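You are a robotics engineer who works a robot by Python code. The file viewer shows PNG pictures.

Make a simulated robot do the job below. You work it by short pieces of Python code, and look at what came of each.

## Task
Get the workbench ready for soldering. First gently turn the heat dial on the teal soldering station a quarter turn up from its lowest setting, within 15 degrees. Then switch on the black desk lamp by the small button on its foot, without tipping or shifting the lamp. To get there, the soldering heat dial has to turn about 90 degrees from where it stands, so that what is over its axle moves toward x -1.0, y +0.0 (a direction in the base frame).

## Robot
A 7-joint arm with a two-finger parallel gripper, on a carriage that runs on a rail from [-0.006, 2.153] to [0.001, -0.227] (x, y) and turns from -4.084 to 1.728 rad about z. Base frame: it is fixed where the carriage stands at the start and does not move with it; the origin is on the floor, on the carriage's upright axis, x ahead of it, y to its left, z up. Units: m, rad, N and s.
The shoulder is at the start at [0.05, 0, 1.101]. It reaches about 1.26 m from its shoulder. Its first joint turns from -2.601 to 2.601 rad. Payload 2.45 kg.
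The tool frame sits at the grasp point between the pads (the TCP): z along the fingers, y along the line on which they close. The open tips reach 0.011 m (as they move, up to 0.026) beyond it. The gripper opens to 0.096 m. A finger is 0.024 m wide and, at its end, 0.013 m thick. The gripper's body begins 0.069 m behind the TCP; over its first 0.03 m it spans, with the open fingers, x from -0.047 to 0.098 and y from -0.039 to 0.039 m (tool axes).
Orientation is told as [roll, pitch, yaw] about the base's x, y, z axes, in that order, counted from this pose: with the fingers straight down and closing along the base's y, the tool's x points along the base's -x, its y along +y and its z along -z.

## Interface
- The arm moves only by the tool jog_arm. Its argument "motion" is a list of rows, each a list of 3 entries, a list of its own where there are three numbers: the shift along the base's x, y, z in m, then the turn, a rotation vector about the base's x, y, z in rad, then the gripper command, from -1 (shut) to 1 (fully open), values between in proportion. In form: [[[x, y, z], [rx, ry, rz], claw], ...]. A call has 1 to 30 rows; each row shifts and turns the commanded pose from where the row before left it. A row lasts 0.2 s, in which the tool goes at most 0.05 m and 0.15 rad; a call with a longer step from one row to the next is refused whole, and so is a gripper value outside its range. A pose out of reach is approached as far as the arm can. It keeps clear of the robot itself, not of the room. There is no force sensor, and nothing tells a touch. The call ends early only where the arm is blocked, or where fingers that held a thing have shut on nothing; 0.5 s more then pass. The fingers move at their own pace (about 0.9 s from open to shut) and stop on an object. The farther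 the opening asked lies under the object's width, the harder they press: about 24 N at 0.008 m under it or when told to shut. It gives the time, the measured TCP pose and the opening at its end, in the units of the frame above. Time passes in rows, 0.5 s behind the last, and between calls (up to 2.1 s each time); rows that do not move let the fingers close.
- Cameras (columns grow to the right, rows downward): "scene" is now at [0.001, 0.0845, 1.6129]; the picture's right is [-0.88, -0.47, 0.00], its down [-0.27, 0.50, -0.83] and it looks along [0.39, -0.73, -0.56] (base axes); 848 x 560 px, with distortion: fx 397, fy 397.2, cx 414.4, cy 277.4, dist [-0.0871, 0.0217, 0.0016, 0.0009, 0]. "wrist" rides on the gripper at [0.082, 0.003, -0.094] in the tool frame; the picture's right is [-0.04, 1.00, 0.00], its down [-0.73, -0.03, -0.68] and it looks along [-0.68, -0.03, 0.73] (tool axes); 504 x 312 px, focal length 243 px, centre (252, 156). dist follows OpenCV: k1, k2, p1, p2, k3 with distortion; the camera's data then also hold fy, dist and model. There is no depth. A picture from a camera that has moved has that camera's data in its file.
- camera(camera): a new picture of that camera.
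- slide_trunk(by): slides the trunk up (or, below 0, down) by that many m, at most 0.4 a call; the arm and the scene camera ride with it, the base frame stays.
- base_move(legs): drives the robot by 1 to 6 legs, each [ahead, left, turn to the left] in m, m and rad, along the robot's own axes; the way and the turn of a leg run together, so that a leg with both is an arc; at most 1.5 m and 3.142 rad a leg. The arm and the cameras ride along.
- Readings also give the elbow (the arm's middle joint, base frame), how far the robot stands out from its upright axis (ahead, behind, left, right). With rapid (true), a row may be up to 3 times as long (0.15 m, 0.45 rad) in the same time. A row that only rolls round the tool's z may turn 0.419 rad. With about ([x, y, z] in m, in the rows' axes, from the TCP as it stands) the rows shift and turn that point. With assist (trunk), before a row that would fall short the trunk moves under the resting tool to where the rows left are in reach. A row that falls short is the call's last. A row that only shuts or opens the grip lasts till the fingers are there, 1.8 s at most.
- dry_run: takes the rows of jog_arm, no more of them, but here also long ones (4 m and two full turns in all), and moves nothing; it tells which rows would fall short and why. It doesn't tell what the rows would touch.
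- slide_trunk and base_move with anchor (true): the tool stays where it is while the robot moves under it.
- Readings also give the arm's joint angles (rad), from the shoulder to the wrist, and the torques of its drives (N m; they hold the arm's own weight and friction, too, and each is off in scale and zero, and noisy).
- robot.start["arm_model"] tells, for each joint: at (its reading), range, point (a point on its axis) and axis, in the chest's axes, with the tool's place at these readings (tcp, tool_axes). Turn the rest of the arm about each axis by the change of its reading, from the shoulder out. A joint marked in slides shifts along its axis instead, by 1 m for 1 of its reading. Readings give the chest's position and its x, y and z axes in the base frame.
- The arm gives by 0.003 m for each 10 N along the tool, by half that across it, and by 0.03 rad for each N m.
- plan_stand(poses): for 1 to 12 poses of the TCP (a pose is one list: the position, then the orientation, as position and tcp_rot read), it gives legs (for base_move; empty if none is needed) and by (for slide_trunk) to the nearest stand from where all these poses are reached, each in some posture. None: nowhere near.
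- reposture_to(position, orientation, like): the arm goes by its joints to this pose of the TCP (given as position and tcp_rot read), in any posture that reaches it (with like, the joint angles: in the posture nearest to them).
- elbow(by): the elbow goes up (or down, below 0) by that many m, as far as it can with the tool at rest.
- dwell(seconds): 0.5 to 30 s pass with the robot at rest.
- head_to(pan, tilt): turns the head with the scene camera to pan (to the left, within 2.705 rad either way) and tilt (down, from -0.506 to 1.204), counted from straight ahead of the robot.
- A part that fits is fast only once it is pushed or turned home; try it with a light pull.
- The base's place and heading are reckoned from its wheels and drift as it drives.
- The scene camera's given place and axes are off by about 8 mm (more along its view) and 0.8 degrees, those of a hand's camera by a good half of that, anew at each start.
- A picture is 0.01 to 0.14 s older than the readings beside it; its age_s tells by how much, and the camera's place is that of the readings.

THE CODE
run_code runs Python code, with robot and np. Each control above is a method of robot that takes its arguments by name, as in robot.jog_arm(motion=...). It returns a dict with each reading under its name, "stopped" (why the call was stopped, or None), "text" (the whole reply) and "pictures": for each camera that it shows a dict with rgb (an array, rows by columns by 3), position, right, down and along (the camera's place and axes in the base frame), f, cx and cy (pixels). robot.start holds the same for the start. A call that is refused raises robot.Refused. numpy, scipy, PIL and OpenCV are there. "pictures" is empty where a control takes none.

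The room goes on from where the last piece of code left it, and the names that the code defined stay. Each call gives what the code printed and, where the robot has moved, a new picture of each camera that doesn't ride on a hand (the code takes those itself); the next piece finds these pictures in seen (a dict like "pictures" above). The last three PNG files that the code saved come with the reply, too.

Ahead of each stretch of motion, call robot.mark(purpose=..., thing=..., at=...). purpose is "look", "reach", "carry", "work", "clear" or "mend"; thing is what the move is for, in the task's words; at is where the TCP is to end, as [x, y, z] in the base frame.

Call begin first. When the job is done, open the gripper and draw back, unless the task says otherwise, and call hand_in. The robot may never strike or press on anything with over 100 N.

Request:
begin()

```text
The code runs in /workdir/runs/start0.
time: 0.0
position: [0.1582, -0.6407, 1.0644]
tcp_rot: [-0.002, 0.0, 0.0]
opening: 0.096
joint angles: [1.403, 1.841, 0.106, 0.106, 0.0, -1.841, -1.403]
joint torques: [-1.27, 21.59, 9.44, 8.28, 0.05, -0.02, -0.15]
elbow: [0.1426, -0.5469, 1.251]
trunk travel left (down, up): [-0.606, 0.104]
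robot x, y, heading: [0.0002, 0.0003, 0.001]
stands out: [0.219, 0.219, 2.363, 0.71]
chest position: [-0.0, -0.0005, 1.1003]
chest axes: [[1.0, 0.0, 0.0], [0.0, 1.0, 0.0], [0.0, 0.0, 1.0]]
head pan, tilt: [-1.077, 0.599]
at 0 s; pictures: scene
```

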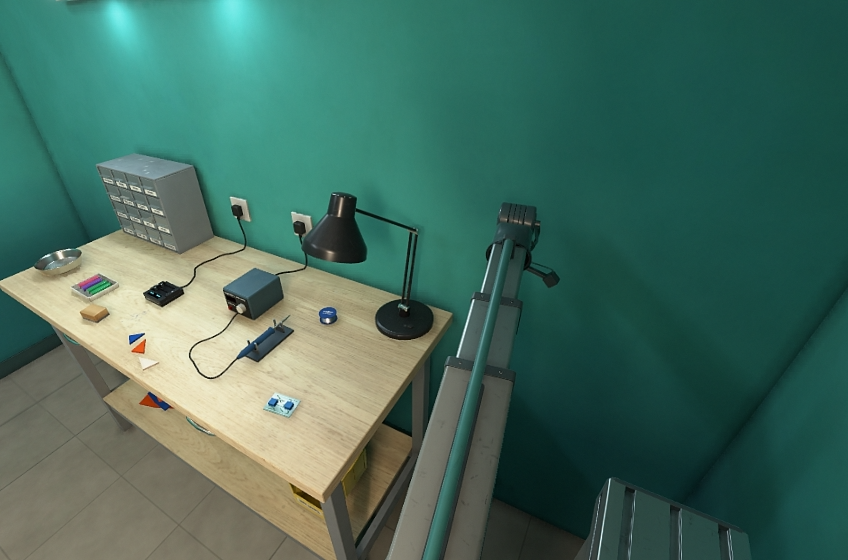

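```python
import pprint
s=robot.start
for k,v in s.items():
    if k not in('pictures','text'): print(k, pprint.pformat(v))
print(s['text'])
p=s['pictures']['scene']
print({k:v for k,v in p.items() if k!='rgb'})
from PIL import Image
import cv2
def crop(p,box,sc,name):
    im=Image.fromarray(p['rgb']).crop(box); im=im.resize((int(im.width*sc),int(im.height*sc)),Image.BICUBIC); im.save(name)
crop(p,(180,170,470,430),4,'a.png')
r=robot.camera(camera='wrist'); w=r['pictures']['wrist']; print({k:v for k,v in w.items() if k!='rgb'})
crop(w,(0,0,504,312),2,'w.png')
```

```text
stopped None
time 0.0
position [0.1582, -0.6407, 1.0644]
tcp_rot [-0.002, 0.0, 0.0]
opening 0.096
joint angles [1.403, 1.841, 0.106, 0.106, 0.0, -1.841, -1.403]
joint torques [-1.27, 21.59, 9.44, 8.28, 0.05, -0.02, -0.15]
elbow [0.1426, -0.5469, 1.251]
trunk travel left (down, up) [-0.606, 0.104]
robot x, y, heading [0.0002, 0.0003, 0.001]
stands out [0.219, 0.219, 2.363, 0.71]
chest position [-0.0, -0.0005, 1.1003]
chest axes [[1.0, 0.0, 0.0], [0.0, 1.0, 0.0], [0.0, 0.0, 1.0]]
head pan, tilt [-1.077, 0.599]
arm_model {'at': [1.40307, 1.84167, 0.10699, 0.10699, 0.0, -1.84167, -1.40307],
 'axis': [[0.0, 0.0, -1.0],
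          [-0.986, -0.167, 0.0],
          [0.1609, -0.95, 0.2676],
          [0.1609, -0.95, 0.2676],
          [0.1609, -0.95, 0.2676],
          [-0.986, -0.167, 0.0],
          [0.0, 0.0, -1.0]],
 'point': [[0.05, 0.0, -0.13],
           [0.05, 0.0, 0.0],
           [0.1219, -0.4247, 0.1196],
           [0.1424, -0.5454, 0.1536],
           [0.1424, -0.5454, 0.1536],
           [0.1584, -0.6404, 0.1804],
           [0.1584, -0.6404, 0.1154]],
 'range': [[-2.56563, 2.56563],
           [0.66323, 2.40855],
           [0.0, 0.29671],
           [0.0, 0.29671],
           [-2.86234, 2.86234],
           [-2.00713, 2.00713],
           [-3.00197, 3.00197]],
 'slides': [False, False, True, True, False, False, False],
 'tcp': [0.1584, -0.6404, -0.0362],
 'tool_axes': [[-1.0, -0.0001, 0.0], [-0.0001, 1.0, 0.0], [0.0, 0.0, -1.0]]}
time: 0.0
position: [0.1582, -0.6407, 1.0644]
tcp_rot: [-0.002, 0.0, 0.0]
opening: 0.096
joint angles: [1.403, 1.841, 0.106, 0.106, 0.0, -1.841, -1.403]
joint torques: [-1.27, 21.59, 9.44, 8.28, 0.05, -0.02, -0.15]
elbow: [0.1426, -0.5469, 1.251]
trunk travel left (down, up): [-0.606, 0.104]
robot x, y, heading: [0.0002, 0.0003, 0.001]
stands out: [0.219, 0.219, 2.363, 0.71]
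chest position: [-0.0, -0.0005, 1.1003]
chest axes: [[1.0, 0.0, 0.0], [0.0, 1.0, 0.0], [0.0, 0.0, 1.0]]
head pan, tilt: [-1.077, 0.599]
{'position': array([1.0000e-03, 8.4500e-02, 1.6129e+00]), 'right': array([-0.8805, -0.4741,  0.    ]), 'down': array([-0.2669,  0.4955, -0.8266]), 'along': array([ 0.3919, -0.7278, -0.5628]), 'f': 397.0, 'cx': 414.4, 'cy': 277.4, 'fy': 397.2, 'dist': array([-0.0871,  0.0217,  0.0016,  0.0009,  0.    ]), 'model': 'radial', 'age_s': 0.027}
{'position': array([ 0.0752, -0.638 ,  1.1554]), 'right': array([0.04  , 0.9992, 0.0011]), 'down': array([ 0.7338, -0.0301,  0.6787]), 'along': array([ 0.6781, -0.0264, -0.7345]), 'f': 243.0, 'cx': 252.0, 'cy': 156.0, 'age_s': 0.039}
at 0 s; pictures: a.png, w.png
```

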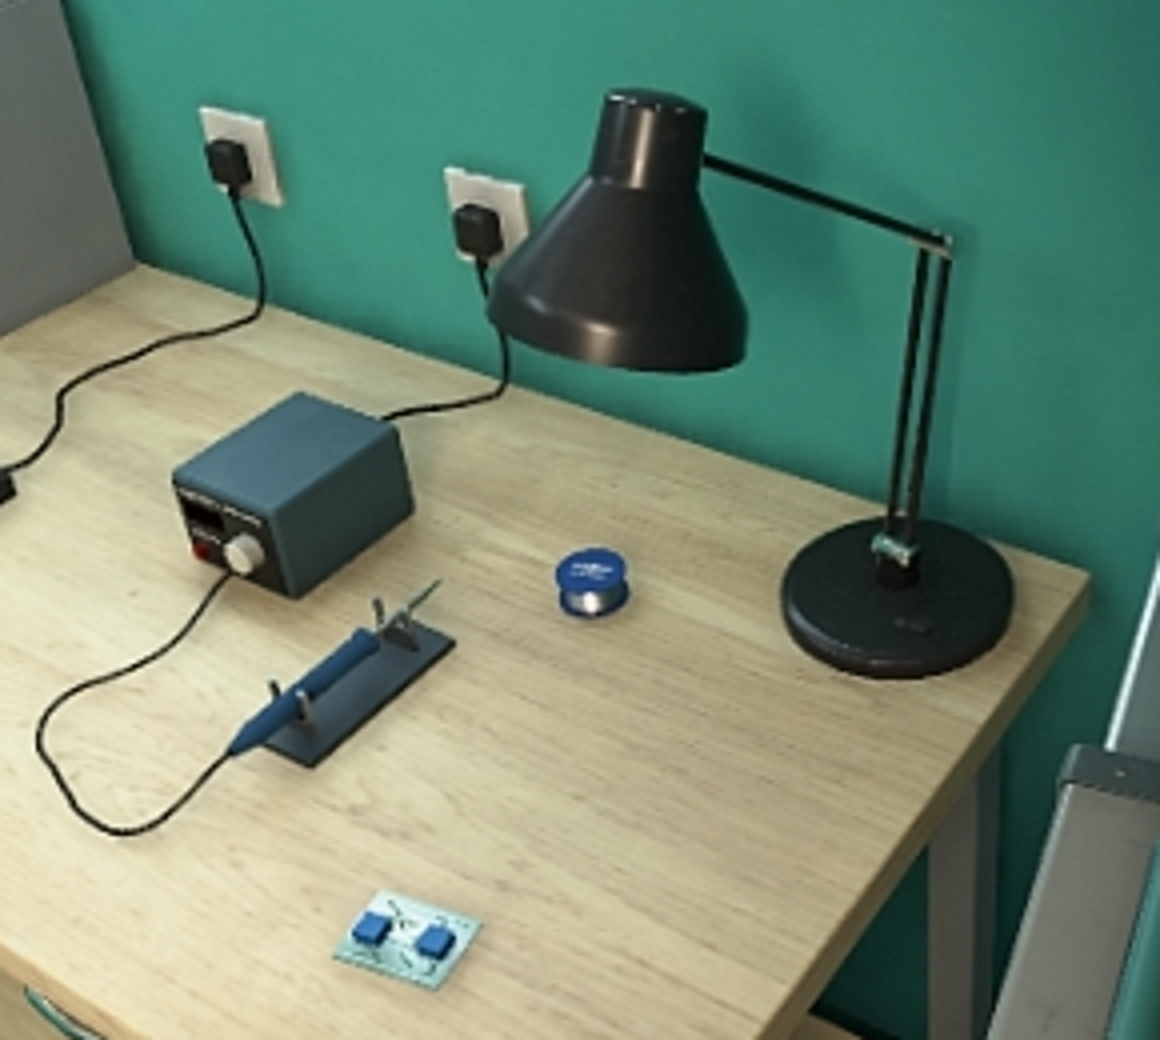

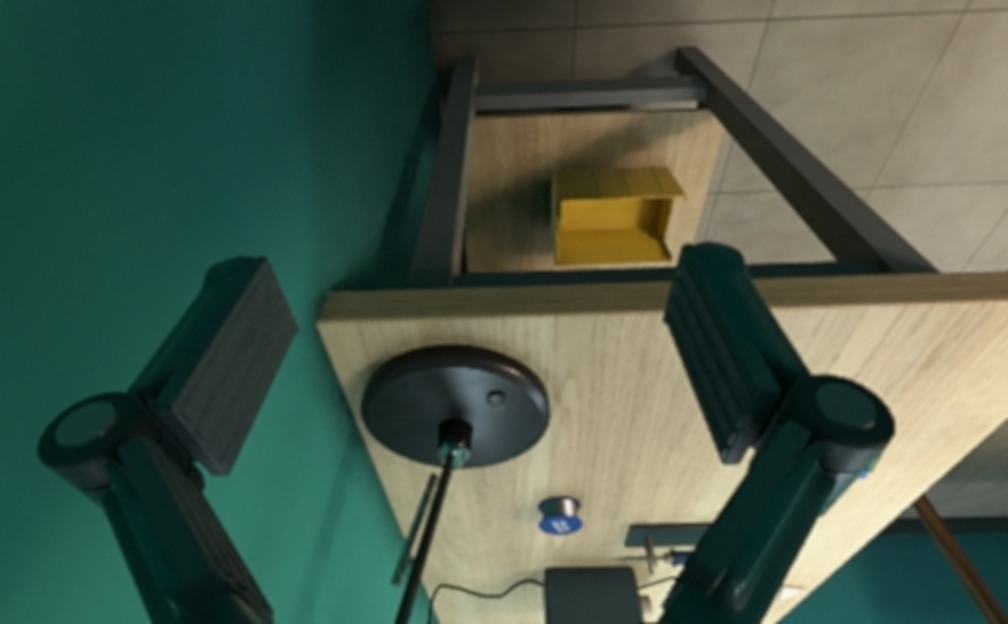

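```python
def ray(p,u,v):
    K=np.array([[p['f'],0,p['cx']],[0,p.get('fy',p['f']),p['cy']],[0,0,1.]])
    d=np.array(p.get('dist',np.zeros(5)),float)
    x,y=cv2.undistortPointsIter(np.array([[[u,v]]],float),K,d,None,None,(3,100,1e-10))[0,0]
    r=np.array(p['right'])*x+np.array(p['down'])*y+np.array(p['along'])
    return np.array(p['position'],float),r/np.linalg.norm(r)
def proj(p,X):
    K=np.array([[p['f'],0,p['cx']],[0,p.get('fy',p['f']),p['cy']],[0,0,1.]])
    d=np.array(p.get('dist',np.zeros(5)),float)
    X=np.atleast_2d(X)-p['position']; C=np.stack([X@p['right'],X@p['down'],X@p['along']],1)
    return cv2.projectPoints(C,np.zeros(3),np.zeros(3),K,d)[0][:,0]
def tri(*obs):
    A=np.zeros((3,3));b=np.zeros(3);rs=[ray(*o) for o in obs]
    for o,r in rs:
        M=np.eye(3)-np.outer(r,r);A+=M;b+=M@o
    X=np.linalg.solve(A,b)
    return X.round(4),[round(float(np.linalg.norm(np.cross(X-o,r))),4) for o,r in rs]
def onz(p,u,v,z):
    o,r=ray(p,u,v);return (o+r*(z-o[2])/r[2]).round(4)
p0,w0=p,w
S=lambda x,y:(p0,180+x/4-.5,170+y/4-.5)
W=lambda x,y:(w0,x/2-.5,y/2-.5)
print('corner',tri(S(1090,573),W(317,321)))
print('button',tri(S(912,624),W(496,397)))
print('spool',tri(S(592,570),W(561,524)))
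print('pivot',tri(S(895,548),W(455,453)))
print('stn back bottom',tri(S(414,511),W(546,569)))
print('stn front bottom',tri(S(296,599),W(633,568)))
print('knob',tri(S(240,556),W(648,603)))
crop(p0,(210,255,300,330),10,'a.png');crop(p0,(365,285,445,345),10,'b.png');crop(w0,(170,160,370,312),5,'w.png')
```

```text
corner (array([ 0.3526, -0.8068,  0.8453]), [0.0097, 0.0097])
button (array([ 0.4246, -0.6565,  0.8777]), [0.0084, 0.0084])
spool (array([ 0.6522, -0.5885,  0.8912]), [0.0114, 0.0114])
pivot (array([ 0.4575, -0.693 ,  0.9115]), [0.0109, 0.0109])
stn back bottom (array([ 0.8431, -0.6004,  0.8717]), [0.014, 0.014])
stn front bottom (array([ 0.8406, -0.4733,  0.8743]), [0.0126, 0.0126])
knob (array([ 0.8666, -0.4564,  0.9145]), [0.0111, 0.0111])
at 0 s; pictures: a.png, b.png, w.png
```

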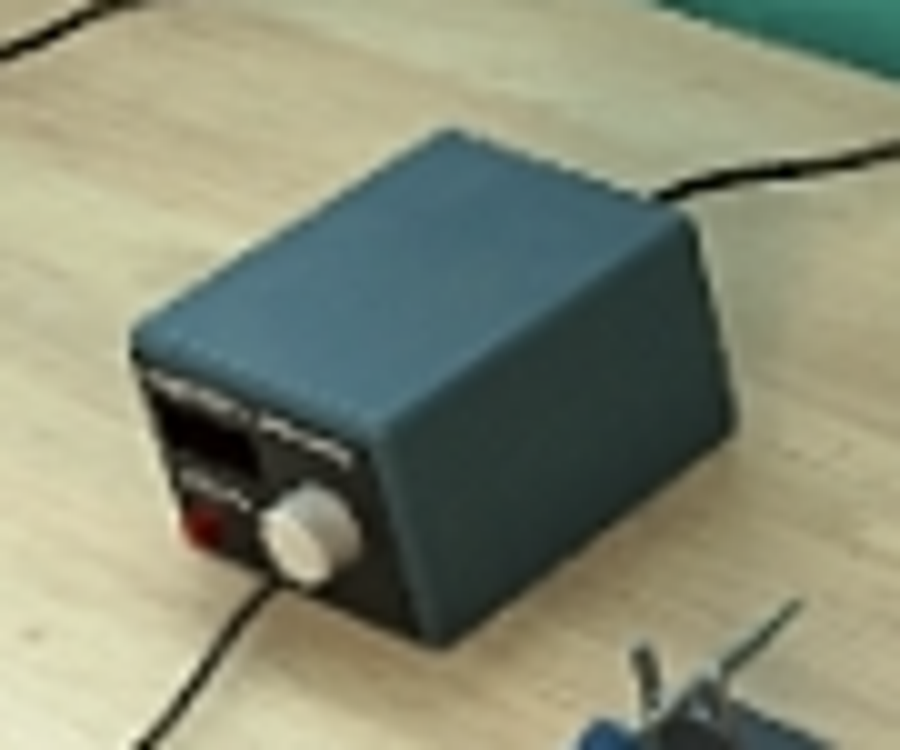

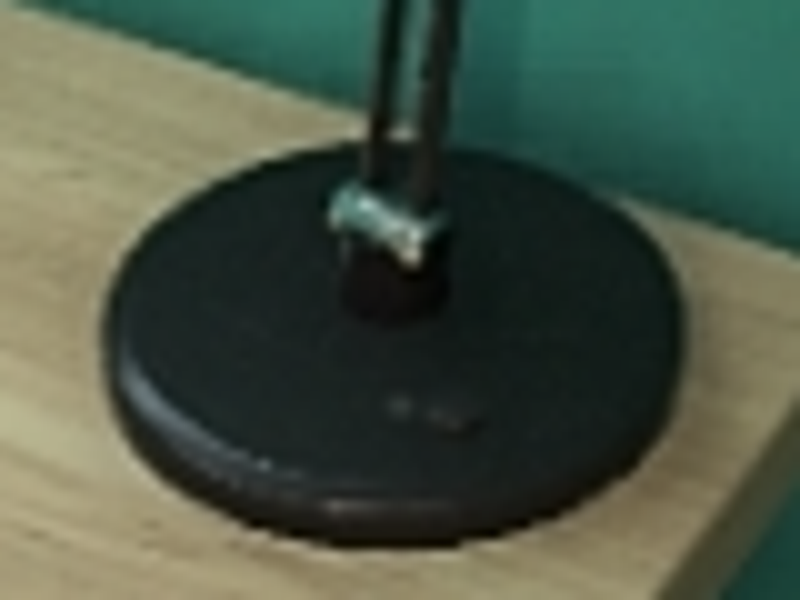

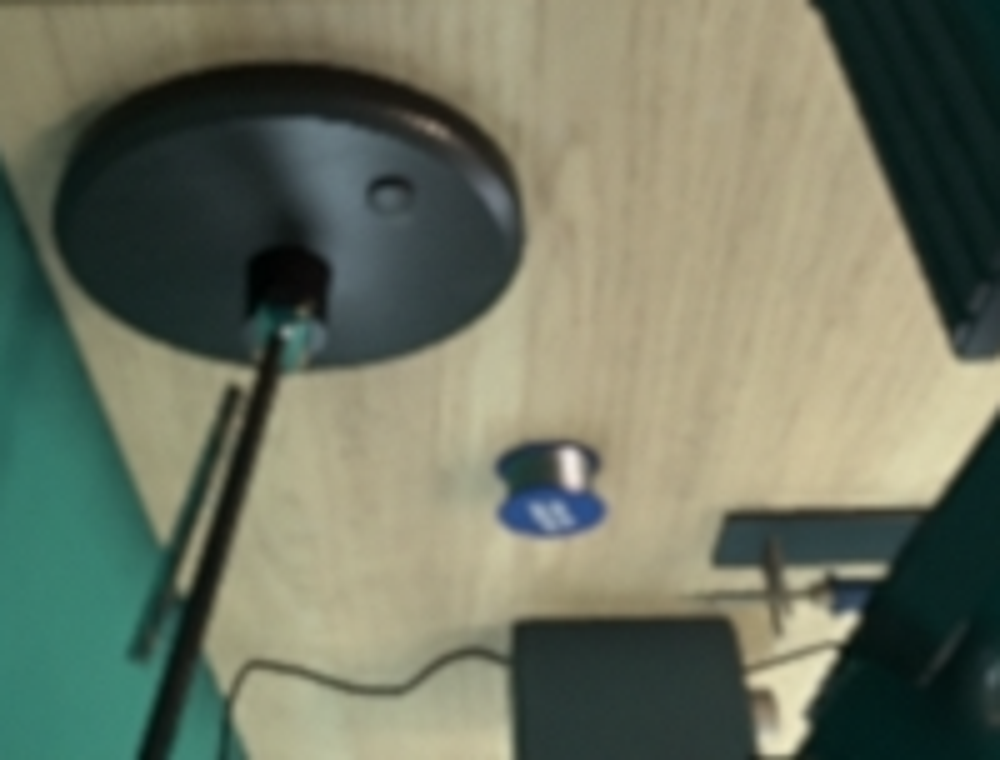

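```python
o1,r1=ray(*W(452,460));_,r2=ray(*W(405,622));n=np.cross(r1,r2)
o,r=ray(*S(940,243));t=((o1-o)@n)/(r@n);print('elbow',o+t*r)
for z in (1.1,1.13,1.16,1.2): print('elbow z',onz(*S(940,243),z))
for z in (1.1,1.15,1.2,1.25): print('shade rim',onz(*S(488,310),z),onz(*S(748,330),z))
for z in (1.25,1.3,1.35): print('shade top',onz(*S(655,100),z))
print('axle',onz(p0,365+34.0,285+19.5,.91),onz(p0,365+41.5,285+24,.91))
for z in (0.85,0.87):
  print(z)
  for nm,xy in dict(corner=(1090,573),back=(140,263),iron1=(310,768),iron2=(456,643),iron3=(415,622),tail=(232,752),cab=(40,740),cab2=(120,833),cab0=(225,577),pcb=(408,940),sb=(414,511),sf=(296,599)).items(): print(nm,onz(*S(*xy),z))
  print('front corner',onz(p0,323,493,z),onz(p0,0,282,z))
crop(p0,(470,190,580,320),8,'a.png')
```

```text
elbow [ 0.44046382 -0.73213552  1.13080861]
elbow z [ 0.4685 -0.7843  1.1   ]
elbow z [ 0.4412 -0.7335  1.13  ]
elbow z [ 0.4139 -0.6827  1.16  ]
elbow z [ 0.3774 -0.6149  1.2   ]
shade rim [ 0.6848 -0.5633  1.1   ] [ 0.5196 -0.622   1.1   ]
shade rim [ 0.6181 -0.5002  1.15  ] [ 0.4691 -0.5531  1.15  ]
shade rim [ 0.5515 -0.437   1.2   ] [ 0.4185 -0.4843  1.2   ]
shade rim [ 0.4848 -0.3739  1.25  ] [ 0.3679 -0.4154  1.25  ]
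shade top [ 0.5676 -0.6121  1.25  ]
shade top [ 0.4895 -0.5161  1.3   ]
shade top [ 0.4115 -0.4201  1.35  ]
axle [ 0.464  -0.6824  0.91  ] [ 0.4351 -0.6747  0.91  ]
0.85
corner [ 0.3422 -0.7889  0.85  ]
back [ 1.4143 -0.7828  0.85  ]
iron1 [ 0.7117 -0.3583  0.85  ]
iron2 [ 0.7109 -0.4992  0.85  ]
iron3 [ 0.7536 -0.5019  0.85  ]
tail [ 0.7693 -0.3426  0.85  ]
cab [ 0.8956 -0.2842  0.85  ]
cab2 [ 0.777  -0.2566  0.85  ]
cab0 [ 0.9207 -0.4693  0.85  ]
pcb [ 0.5562 -0.2868  0.85  ]
sb [ 0.8505 -0.6026  0.85  ]
sf [ 0.8518 -0.4776  0.85  ]
front corner [ 0.3377 -0.1682  0.85  ] [ 1.8533 -0.1629  0.85  ]
0.87
corner [ 0.3333 -0.766   0.87  ]
back [ 1.3772 -0.76    0.87  ]
iron1 [ 0.693  -0.3467  0.87  ]
iron2 [ 0.6923 -0.4839  0.87  ]
iron3 [ 0.7338 -0.4866  0.87  ]
tail [ 0.7491 -0.3314  0.87  ]
cab [ 0.8722 -0.2745  0.87  ]
cab2 [ 0.7566 -0.2476  0.87  ]
cab0 [ 0.8966 -0.4548  0.87  ]
pcb [ 0.5416 -0.2771  0.87  ]
sb [ 0.8282 -0.5846  0.87  ]
sf [ 0.8295 -0.4629  0.87  ]
front corner [ 0.3289 -0.1615  0.87  ] [ 1.8047 -0.1564  0.87  ]
at 0 s; pictures: a.png
```

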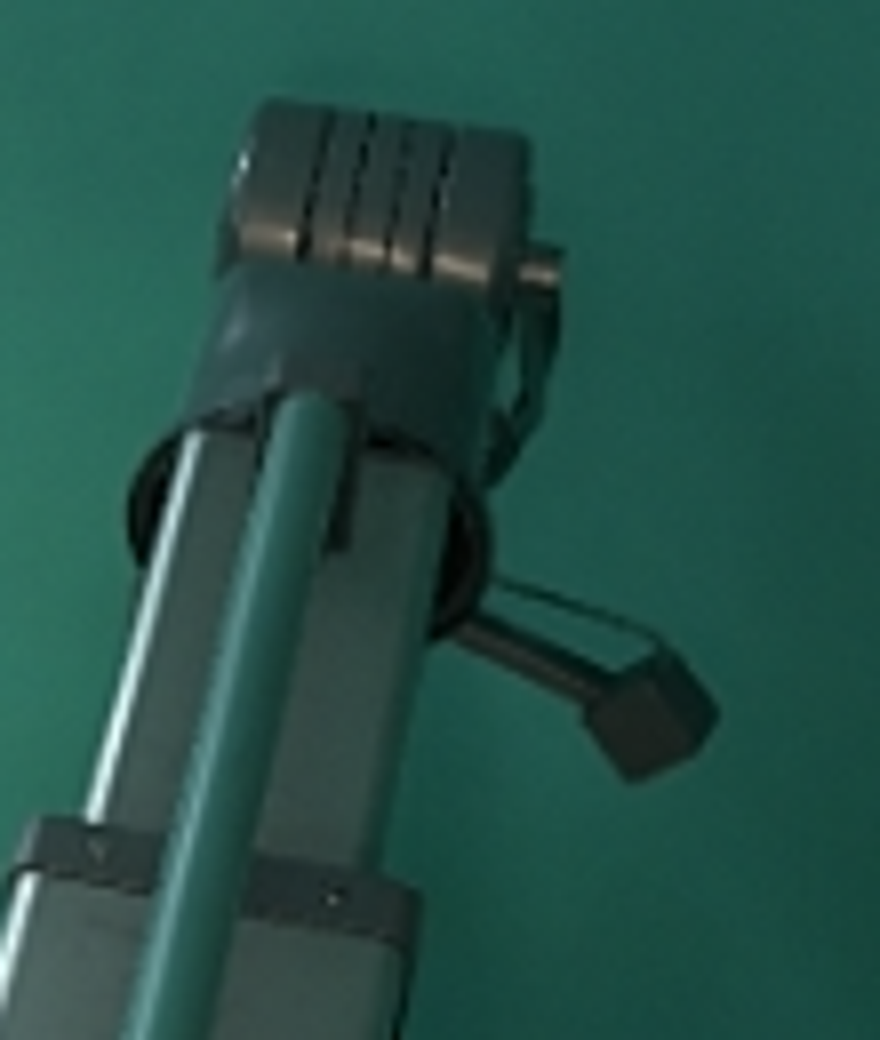

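```python
robot.mark(purpose='reach',thing='heat dial on the teal soldering station',at=[0.158,-0.49,1.064])
r=robot.base_move(legs=[[0,0.15,0]]);print(r['text'])
p1=robot.camera(camera='scene')['pictures']['scene'];rr=robot.camera(camera='wrist');w1=rr['pictures']['wrist']
print({k:v for k,v in p1.items() if k!='rgb'});print({k:v for k,v in w1.items() if k!='rgb'})
crop(p1,(200,150,490,410),4,'a.png');crop(w1,(0,0,504,312),2,'w.png')
```

```text
time: 1.6
position: [0.1575, -0.4934, 1.0635]
tcp_rot: [-0.002, 0.0, 0.0]
opening: 0.096
joint angles: [1.403, 1.841, 0.106, 0.106, 0.0, -1.841, -1.403]
joint torques: [-1.24, 21.8, 9.38, 7.88, 0.06, 0.11, -0.17]
elbow: [0.1398, -0.3986, 1.2526]
trunk travel left (down, up): [-0.606, 0.104]
robot x, y, heading: [0.0019, 0.1465, -0.004]
stands out: [0.218, 0.218, 2.216, 0.71]
chest position: [-0.0007, 0.1483, 1.1007]
chest axes: [[1.0, 0.0, 0.0], [0.0, 1.0, -0.0004], [0.0, 0.0004, 1.0]]
head pan, tilt: [-1.077, 0.599]
{'position': array([1.1000e-03, 2.3270e-01, 1.6129e+00]), 'right': array([-8.805e-01, -4.741e-01,  1.000e-04]), 'down': array([-0.2668,  0.4953, -0.8268]), 'along': array([ 0.3919, -0.728 , -0.5626]), 'f': 397.0, 'cx': 414.4, 'cy': 277.4, 'fy': 397.2, 'dist': array([-0.0871,  0.0217,  0.0016,  0.0009,  0.    ]), 'model': 'radial', 'age_s': 0.039}
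{'position': array([ 0.0755, -0.49  ,  1.156 ]), 'right': array([ 3.990e-02,  9.992e-01, -2.000e-04]), 'down': array([ 0.733 , -0.0291,  0.6796]), 'along': array([ 0.6791, -0.0273, -0.7335]), 'f': 243.0, 'cx': 252.0, 'cy': 156.0, 'age_s': 0.051}
at 2 s; pictures: scene, a.png, w.png
```

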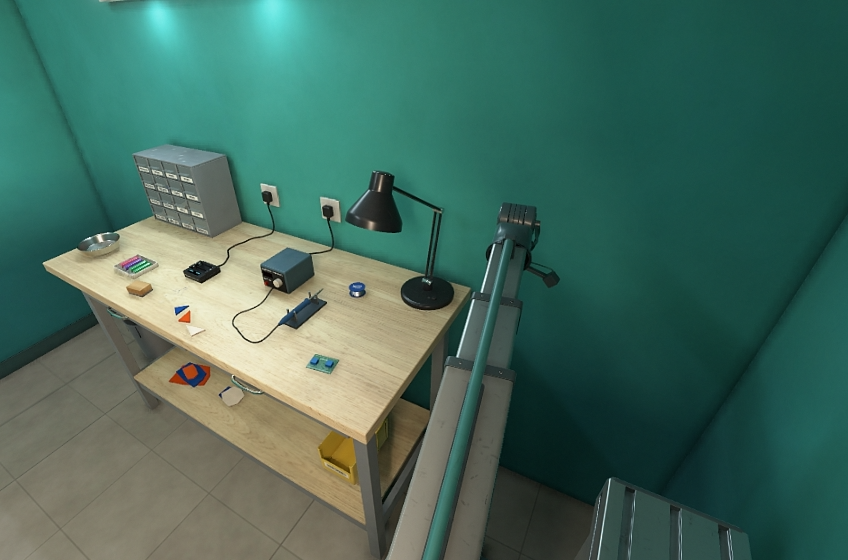

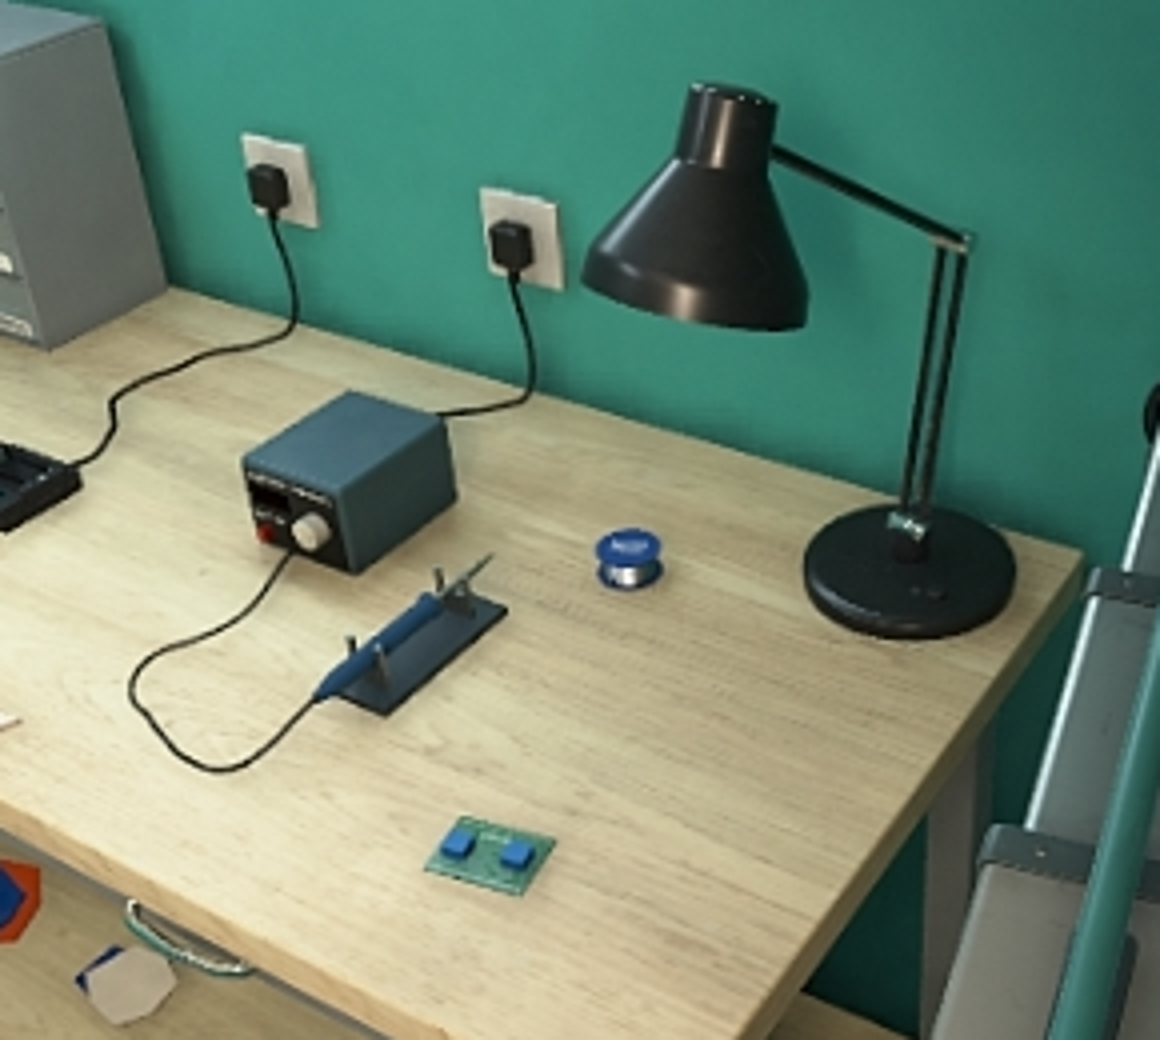

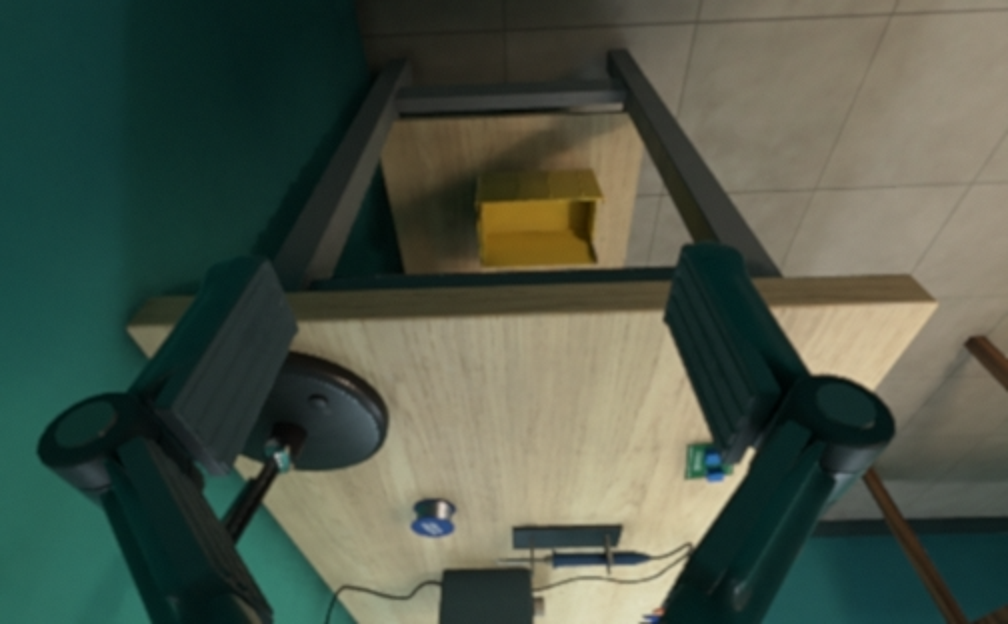

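```python
from scipy.spatial.transform import Rotation as Rot, Slerp
from scipy.optimize import least_squares
S1=lambda x,y:(p1,200+x/4-.5,150+y/4-.5)
W1=lambda x,y:(w1,x/2-.5,y/2-.5)
OBS=dict(
 corner=[S(1090,573),W(317,321),S1(1083,552),W1(127,326)],
 button=[(p0,365+45.2-.5,285+41.2-.5),W(496,398),S1(934,592),W1(319,402)],
 spool=[S(592,570),W(561,524),S1(629,546),W1(434,526)],
 pivot=[S(895,548),W(455,453),S1(907,524),W1(279,455)],
 sb=[S(414,511),W(546,569),S1(457,497),W1(443,570)],
 sf=[S(296,599),W(633,568),S1(354,574),W1(531,569)],
 knob=[(p0,210+29.5-.5,255+54.5-.5),W(651,604),S1(306,535),W1(544,606)],
 iron1=[S(310,767),S1(385,715),W1(622,526)],
 iron2=[S(456,643),S1(508,610),W1(513,527),W(630,525)],
 tip=[S(440,581),S1(493,555),W1(499,560)],
 tail=[S(232,752),S1(316,698),W1(650,559)],
 elbow=[S(940,243),S1(958,243)],
 top=[S(657,102),S1(733,95)],
 attach=[S(706,159),S1(775,151)],
 rimL=[S(488,310),S1(583,275)],rimR=[S(748,335),S1(808,305)],
)
def corr(p,e):
    # e: 3 rot,3 trans in camera axes
    R=np.stack([p['right'],p['down'],p['along']],1)
    q=dict(p);q['position']=p['position']+R@e[3:6];R2=R@Rot.from_rotvec(e[:3]).as_matrix()
    q['right'],q['down'],q['along']=R2.T;return q
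isw=lambda p:p['f']==243.0
def BA(OBS,extra=None,verbose=True):
    names=list(OBS);x0=np.concatenate([np.zeros(12)]+[tri(*OBS[n])[0] for n in names])
    def f(x):
        res=[x[:3]/0.012,x[3:6]/0.008,x[6:9]/0.007,x[9:12]/0.004]
        P={n:x[12+3*i:15+3*i] for i,n in enumerate(names)}
        for n in names:
            for (p,u,v) in OBS[n]:
                res.append((proj(corr(p,x[6:12] if isw(p) else x[:6]),P[n])[0]-[u,v])/0.7)
        if extra: res.append(extra(P,x))
        return np.concatenate(res)
    so=least_squares(f,x0,loss='soft_l1',f_scale=2);x=so.x
    sd=np.sqrt(np.diag(np.linalg.inv(so.jac.T@so.jac)))
    P={n:x[12+3*i:15+3*i] for i,n in enumerate(names)}
    if verbose:
        print('cost',so.cost,'es',x[:6].round(4),'ew',x[6:12].round(4),'sd',sd[6:12].round(4))
        for i,n in enumerate(names): print(n,P[n].round(4),sd[12+3*i:15+3*i].round(4),[np.linalg.norm(proj(corr(p,x[6:12] if isw(p) else x[:6]),P[n])[0]-[u,v]).round(1).item() for p,u,v in OBS[n]])
    return P,x[:6],x[6:12]
P,es,ew=BA(OBS)
```

```text
cost 9.272652963215702 es [ 0.0111  0.0107  0.003   0.0032 -0.0089 -0.0023] ew [ 0.001   0.0044  0.0015  0.001  -0.0011  0.0017] sd [0.0063 0.0062 0.0038 0.0038 0.0038 0.0039]
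corner [ 0.3264 -0.789   0.8842] [0.0052 0.0045 0.0052] [0.3, 0.2, 0.1, 0.3]
button [ 0.3977 -0.6551  0.9069] [0.0049 0.0045 0.0048] [0.2, 0.2, 0.2, 0.3]
spool [ 0.6323 -0.5924  0.9093] [0.0054 0.0052 0.0056] [0.3, 0.4, 0.3, 0.6]
pivot [ 0.4376 -0.6928  0.9324] [0.0051 0.0046 0.0049] [0.2, 0.6, 0.5, 0.8]
sb [ 0.8197 -0.6054  0.8905] [0.0065 0.0061 0.0066] [0.4, 0.1, 0.3, 0.2]
sf [ 0.8195 -0.4803  0.8914] [0.0063 0.006  0.0065] [0.3, 0.4, 0.2, 0.5]
knob [ 0.844  -0.4618  0.9318] [0.0063 0.006  0.0065] [0.3, 0.6, 0.1, 0.3]
iron1 [ 0.6856 -0.3648  0.8897] [0.0058 0.0055 0.0061] [0.2, 0.4, 0.5]
iron2 [ 0.6847 -0.5023  0.889 ] [0.0055 0.0055 0.0058] [0.1, 0.1, 0.5, 0.4]
tip [ 0.7084 -0.5203  0.9208] [0.006  0.0056 0.0061] [0.5, 0.2, 0.5]
tail [ 0.7119 -0.3323  0.9191] [0.0058 0.0056 0.0061] [0.4, 0.6, 0.7]
elbow [ 0.4252 -0.7357  1.1554] [0.0152 0.0296 0.0166] [0.3, 0.4]
top [ 0.4695 -0.5141  1.3234] [0.012  0.0162 0.0087] [0.0, 0.0]
attach [ 0.4518 -0.528   1.2897] [0.0124 0.0176 0.0099] [0.5, 0.6]
rimL [ 0.5164 -0.4232  1.2381] [0.0112 0.0123 0.0093] [0.3, 0.3]
rimR [ 0.4192 -0.5076  1.2058] [0.0108 0.016  0.011 ] [0.2, 0.2]
at 2 s; pictures: none, as the robot has not moved
```

```python
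R0=np.diag([-1.,1,-1])
def RofT(rpy): return Rot.from_euler('xyz',rpy).as_matrix()@R0
def rpyof(R): return Rot.from_matrix(R@R0.T).as_euler('xyz')
def rv(v): return Rot.from_rotvec(v).as_matrix()
D=np.radians
def Rdial(th,ph,yaw=0):
    c,s_=np.cos(th),np.sin(th);z=np.array([0,-c,-s_]);x=np.array([0,-s_,c])
    return rv([0,0,yaw])@rv([0,ph,0])@np.stack([x,np.cross(z,x),z],1)
AM=robot.start['arm_model'];chest=np.array(rr['chest position'])
def FK(q):
    R=np.eye(3);t=np.zeros(3)
    for i in range(7):
        a=np.array(AM['axis'][i]);a=a/np.linalg.norm(a);pt=np.array(AM['point'][i]);d=q[i]-AM['at'][i]
        if AM['slides'][i]: t=t+R@(a*d)
        else:
            Ri=rv(a*d);t=t+R@(pt-Ri@pt);R=R@Ri
    return R@np.array(AM['tcp'])+t+chest,R@np.array(AM['tool_axes']).T
def IK(pos,R,q0):
    def f(q):
        a,B=FK(q);return np.concatenate([a-pos,0.3*Rot.from_matrix(B@R.T).as_rotvec(),[0.1*(q[2]-q[3])]])
    return least_squares(f,q0).x
from scipy.interpolate import CubicSpline
from scipy.spatial.transform import RotationSpline
def path(keys,step=0.042,rstep=0.13,ease=True):
    # keys: (pos,R,claw) -> list of poses
    ps=np.array([k[0] for k in keys],float);Rs=Rot.from_matrix([k[1] for k in keys]);cl=[k[2] for k in keys]
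    d=np.maximum(np.linalg.norm(np.diff(ps,axis=0),axis=1)/step,(Rs[1:]*Rs[:-1].inv()).magnitude()/rstep)
    t=np.r_[0,np.cumsum(d)];cs=CubicSpline(t,ps,bc_type='natural');sl=Slerp(t,Rs)
    n=int(np.ceil(t[-1]+(1 if ease else 0)));wt=np.ones(n)
    if ease and n>2: wt[0]=wt[-1]=.5
    ts=np.minimum(np.r_[0,np.cumsum(wt)]/wt.sum()*t[-1],t[-1])
    return [(cs(u),sl(u).as_matrix(),float(np.interp(u,t,cl))) for u in ts]
def rows(ps): return [[(b[0]-a[0]).tolist(),Rot.from_matrix(b[1]@a[1].T).as_rotvec().tolist(),b[2]] for a,b in zip(ps,ps[1:])]
claw=lambda o:o/0.096*2-1
K=P['knob'].copy()
Rg=Rdial(D(30),D(45))
cur=(np.array(rr['position']),RofT(rr['tcp_rot']),1.)
sl=Slerp([0,1],Rot.from_matrix([cur[1],Rdial(D(25),D(15),D(8))]))
keys=[cur,([0.27,-0.33,1.05],sl(.25).as_matrix(),.75),([0.45,-0.255,1.04],sl(.55).as_matrix(),.4),([0.76,-0.28,1.0],sl(1).as_matrix(),claw(.05))]
ps=path(keys);q=np.array(rr['joint angles'])
def show(ps,q):
  for a,R,c in ps:
    q=IK(a,R,q);wr=a-0.2166*R[:,2];cam=a+R@[.09,0,-.094]
    print(a.round(3),'wrist',wr.round(3),'q',q.round(2),'shade gap %.3f %.3f'%(np.linalg.norm(wr[:2]-[.47,-.47])-.075,np.linalg.norm(cam-[.47,-.47,1.22])-.075))
  return q
qA=show(ps,q)
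print()
qB=show([(K-0.09*Rg[:,2],Rg,0)]+[(K,Rdial(D(30),D(a)),0) for a in (45,20,0,-20,-45)],qA)
print(robot.dry_run(motion=rows(ps))['text'])
```

```text
Traceback (most recent call last):
  File "code6", line 9, in <module>
    AM=robot.start['arm_model'];chest=np.array(rr['chest position'])
                                               ~~^^^^^^^^^^^^^^^^^^
KeyError: 'chest position'
at 2 s; pictures: none, as the robot has not moved
```

```python
st=r;chest=np.array(st['chest position'])
def FK(q):
    R=np.eye(3);t=np.zeros(3)
    for i in range(7):
        a=np.array(AM['axis'][i]);a=a/np.linalg.norm(a);pt=np.array(AM['point'][i]);d=q[i]-AM['at'][i]
        if AM['slides'][i]: t=t+R@(a*d)
        else:
            Ri=rv(a*d);t=t+R@(pt-Ri@pt);R=R@Ri
    return R@np.array(AM['tcp'])+t+chest,R@np.array(AM['tool_axes']).T
def IK(pos,R,q0):
    def f(q):
        a,B=FK(q);return np.concatenate([a-pos,0.3*Rot.from_matrix(B@R.T).as_rotvec(),[0.1*(q[2]-q[3])]])
    return least_squares(f,q0).x
from scipy.interpolate import CubicSpline
def path(keys,step=0.042,rstep=0.13,ease=True):
    ps=np.array([k[0] for k in keys],float);Rs=Rot.from_matrix([k[1] for k in keys]);cl=[k[2] for k in keys]
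    d=np.maximum(np.linalg.norm(np.diff(ps,axis=0),axis=1)/step,(Rs[1:]*Rs[:-1].inv()).magnitude()/rstep)
    t=np.r_[0,np.cumsum(d)];cs=CubicSpline(t,ps,bc_type='natural');sl=Slerp(t,Rs)
    n=int(np.ceil(t[-1]+(1 if ease else 0)));wt=np.ones(n)
    if ease and n>2: wt[0]=wt[-1]=.5
    ts=np.minimum(np.r_[0,np.cumsum(wt)]/wt.sum()*t[-1],t[-1])
    return [(cs(u),sl(u).as_matrix(),float(np.interp(u,t,cl))) for u in ts]
def rows(ps): return [[(b[0]-a[0]).tolist(),Rot.from_matrix(b[1]@a[1].T).as_rotvec().tolist(),b[2]] for a,b in zip(ps,ps[1:])]
claw=lambda o:o/0.096*2-1
K=P['knob'].copy()
Rg=Rdial(D(30),D(45))
cur=(np.array(st['position']),RofT(st['tcp_rot']),1.)
sl=Slerp([0,1],Rot.from_matrix([cur[1],Rdial(D(25),D(15),D(8))]))
keys=[cur,([0.27,-0.33,1.05],sl(.25).as_matrix(),.75),([0.45,-0.255,1.04],sl(.55).as_matrix(),.4),([0.76,-0.28,1.0],sl(1).as_matrix(),claw(.05))]
ps=path(keys);q=np.array(st['joint angles'])
def show(ps,q):
  for a,R,c in ps:
    q=IK(a,R,q);wr=a-0.2166*R[:,2];cam=a+R@[.09,0,-.094]
    print(a.round(3),'wrist',wr.round(3),'q',q.round(2),'shade gap %.3f %.3f'%(np.linalg.norm(wr[:2]-[.47,-.47])-.075,np.linalg.norm(cam-[.47,-.47,1.22])-.075))
  return q
qA=show(ps,q)
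print()
qB=show([(K-0.09*Rg[:,2],Rg,0)]+[(K,Rdial(D(30),D(a)),0) for a in (45,20,0,-20,-45)],qA)
print(robot.dry_run(motion=rows(ps))['text'])
```

```text
[ 0.158 -0.493  1.064] wrist [ 0.158 -0.493  1.28 ] q [ 1.4   1.84  0.11  0.11 -0.   -1.84 -1.4 ] shade gap 0.238 0.333
[ 0.167 -0.475  1.062] wrist [ 0.173 -0.47   1.278] q [ 1.37  1.85  0.1   0.1  -0.03 -1.83 -1.42] shade gap 0.222 0.320
[ 0.187 -0.439  1.059] wrist [ 0.203 -0.425  1.274] q [ 1.31  1.86  0.08  0.08 -0.09 -1.81 -1.46] shade gap 0.196 0.296
[ 0.208 -0.405  1.056] wrist [ 0.234 -0.38   1.27 ] q [ 1.23  1.86  0.06  0.06 -0.15 -1.79 -1.48] shade gap 0.178 0.273
[ 0.231 -0.372  1.053] wrist [ 0.265 -0.337  1.264] q [ 1.15  1.87  0.05  0.05 -0.22 -1.78 -1.49] shade gap 0.169 0.252
[ 0.256 -0.343  1.051] wrist [ 0.298 -0.296  1.258] q [ 1.06  1.87  0.04  0.04 -0.28 -1.76 -1.5 ] shade gap 0.170 0.231
[ 0.285 -0.318  1.049] wrist [ 0.334 -0.258  1.251] q [ 0.96  1.87  0.03  0.03 -0.36 -1.75 -1.51] shade gap 0.177 0.210
[ 0.317 -0.297  1.047] wrist [ 0.372 -0.223  1.243] q [ 0.86  1.85  0.03  0.03 -0.44 -1.73 -1.52] shade gap 0.191 0.189
[ 0.351 -0.281  1.046] wrist [ 0.41  -0.192  1.234] q [ 0.76  1.83  0.03  0.03 -0.51 -1.72 -1.53] shade gap 0.210 0.171
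[ 0.388 -0.268  1.044] wrist [ 0.449 -0.165  1.224] q [ 0.66  1.81  0.03  0.03 -0.59 -1.7  -1.54] shade gap 0.231 0.157
[ 0.426 -0.259  1.042] wrist [ 0.487 -0.142  1.213] q [ 0.58  1.78  0.04  0.04 -0.66 -1.67 -1.57] shade gap 0.254 0.150
[ 0.465 -0.253  1.039] wrist [ 0.524 -0.122  1.201] q [ 0.52  1.75  0.05  0.05 -0.72 -1.65 -1.6 ] shade gap 0.277 0.151
[ 0.504 -0.251  1.035] wrist [ 0.56  -0.107  1.188] q [ 0.46  1.72  0.06  0.06 -0.79 -1.61 -1.64] shade gap 0.299 0.160
[ 0.543 -0.251  1.031] wrist [ 0.594 -0.096  1.173] q [ 0.42  1.69  0.07  0.07 -0.85 -1.57 -1.68] shade gap 0.319 0.175
[ 0.582 -0.253  1.026] wrist [ 0.626 -0.087  1.158] q [ 0.39  1.66  0.08  0.08 -0.91 -1.53 -1.73] shade gap 0.338 0.196
[ 0.621 -0.257  1.021] wrist [ 0.657 -0.082  1.143] q [ 0.36  1.64  0.1   0.1  -0.96 -1.48 -1.78] shade gap 0.356 0.222
[ 0.661 -0.263  1.015] wrist [ 0.687 -0.079  1.127] q [ 0.34  1.61  0.11  0.11 -1.01 -1.42 -1.84] shade gap 0.372 0.252
[ 0.701 -0.269  1.009] wrist [ 0.715 -0.079  1.111] q [ 0.33  1.59  0.12  0.12 -1.06 -1.36 -1.89] shade gap 0.387 0.284
[ 0.74  -0.276  1.003] wrist [ 0.743 -0.081  1.096] q [ 0.32  1.56  0.14  0.14 -1.11 -1.29 -1.95] shade gap 0.400 0.317
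[ 0.76 -0.28  1.  ] wrist [ 0.756 -0.082  1.088] q [ 0.32  1.55  0.14  0.14 -1.13 -1.26 -1.98] shade gap 0.407 0.334

[ 0.876 -0.384  0.964] wrist [ 0.952 -0.196  1.04 ] q [ 0.36  1.51  0.25  0.25 -1.21 -1.57 -2.36] shade gap 0.480 0.461
[ 0.844 -0.462  0.932] wrist [ 0.921 -0.274  1.008] q [ 0.45  1.48  0.26  0.26 -1.22 -1.48 -2.36] shade gap 0.416 0.431
[ 0.844 -0.462  0.932] wrist [ 0.881 -0.274  1.034] q [ 0.47  1.5   0.24  0.24 -1.08 -1.29 -2.04] shade gap 0.380 0.378
[ 0.844 -0.462  0.932] wrist [ 0.844 -0.274  1.04 ] q [ 0.49  1.5   0.22  0.22 -1.02 -1.12 -1.77] shade gap 0.347 0.335
[ 0.844 -0.462  0.932] wrist [ 0.807 -0.274  1.034] q [ 0.51  1.49  0.2   0.2  -1.01 -0.92 -1.47] shade gap 0.315 0.300
[ 0.844 -0.462  0.932] wrist [ 0.767 -0.274  1.008] q [ 0.53  1.46  0.19  0.19 -1.13 -0.68 -1.  ] shade gap 0.281 0.276
every row is in reach
at 2 s; pictures: scene
```

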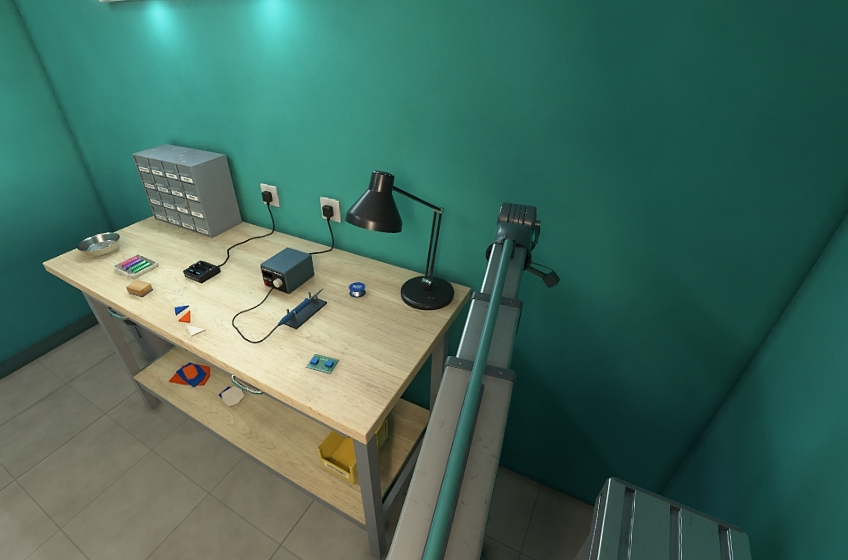

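```python
Rt0=RofT(s['tcp_rot']);camR=Rt0.T@np.stack([w0['right'],w0['down'],w0['along']],1);camT=np.array([.082,.003,-.094])
def wcam(a,R):
    q=dict(w0);q['position']=a+R@camT;q['right'],q['down'],q['along']=(R@camR).T;return q
RA=Rdial(D(28),D(20),D(5));A=np.array([0.80,-0.325,1.015])
sl=Slerp([0,1],Rot.from_matrix([cur[1],RA]))
keys=[cur,([0.28,-0.345,1.055],sl(.25).as_matrix(),.75),([0.46,-0.275,1.045],sl(.52).as_matrix(),.4),(A,RA,claw(.05))]
ps=path(keys);print(proj(wcam(A,RA),K),len(ps))
dr=robot.dry_run(motion=rows(ps))['text'];print(dr)
assert 'every row' in dr
robot.mark(purpose='reach',thing='heat dial on the teal soldering station',at=A.tolist())
st=robot.jog_arm(motion=rows(ps));print(st['text']);cur=ps[-1]
w2=robot.camera(camera='wrist')['pictures']['wrist'];p2=robot.camera(camera='scene')['pictures']['scene'];st2=st
print({k:v for k,v in w2.items() if k!='rgb'});print({k:v for k,v in p2.items() if k!='rgb'})
crop(w2,(0,0,504,312),2,'w.png')
```

```text
[[191.12387073  40.94202374]] 20
every row is in reach
time: 5.9
position: [0.802, -0.3236, 1.0161]
tcp_rot: [0.659, 0.978, 2.225]
opening: 0.0511
joint angles: [0.347, 1.583, 0.18, 0.18, -1.1, -1.353, -2.086]
joint torques: [-1.2, 26.66, -0.81, 0.56, -1.22, 0.33, -0.12]
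elbow: [0.728, -0.0941, 1.1096]
joints allow a turn about the tool's z of: [5.061, -0.873]
trunk travel left (down, up): [-0.606, 0.104]
robot x, y, heading: [0.0012, 0.1523, -0.002]
stands out: [0.866, 0.219, 2.215, 0.586]
chest position: [-0.0007, 0.1486, 1.1007]
chest axes: [[1.0, 0.0, 0.0], [0.0, 1.0, 0.0], [0.0, 0.0, 1.0]]
head pan, tilt: [-1.077, 0.599]
{'position': array([ 0.8329, -0.2786,  1.1235]), 'right': array([-0.9491, -0.061 ,  0.3091]), 'down': array([-0.1643,  0.9329, -0.3203]), 'along': array([-0.2689, -0.3548, -0.8955]), 'f': 243.0, 'cx': 252.0, 'cy': 156.0, 'age_s': 0.053}
{'position': array([1.0000e-03, 2.3280e-01, 1.6129e+00]), 'right': array([-0.8805, -0.4741,  0.    ]), 'down': array([-0.2668,  0.4955, -0.8266]), 'along': array([ 0.3919, -0.7278, -0.5628]), 'f': 397.0, 'cx': 414.4, 'cy': 277.4, 'fy': 397.2, 'dist': array([-0.0871,  0.0217,  0.0016,  0.0009,  0.    ]), 'model': 'radial', 'age_s': 0.041}
at 6 s; pictures: scene, w.png
```

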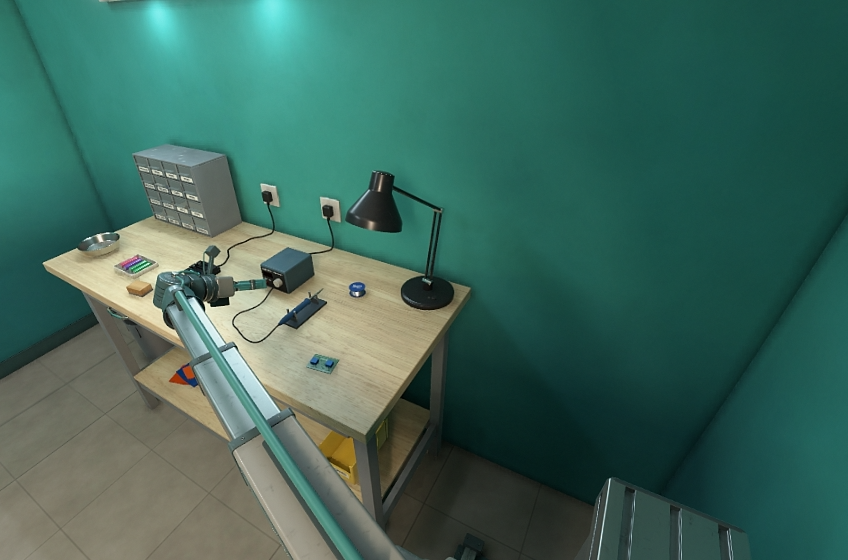

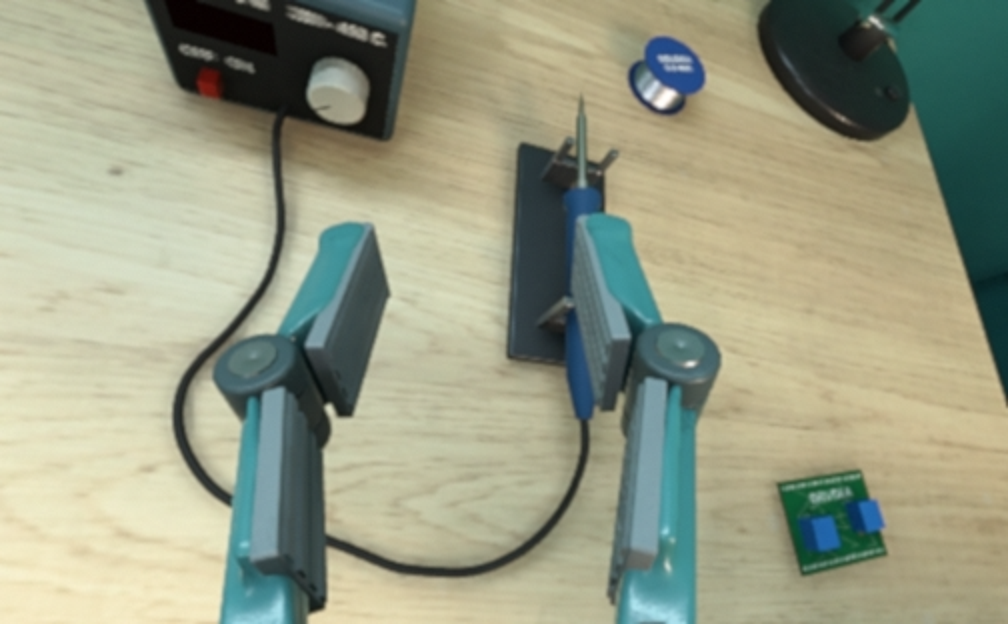

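```python
crop(w2,(70,0,220,90),8,'w.png');crop(w2,(240,0,480,220),5,'a.png');crop(p2,(190,230,340,340),7,'b.png')
```

```text
at 6 s; pictures: w.png, a.png, b.png
```

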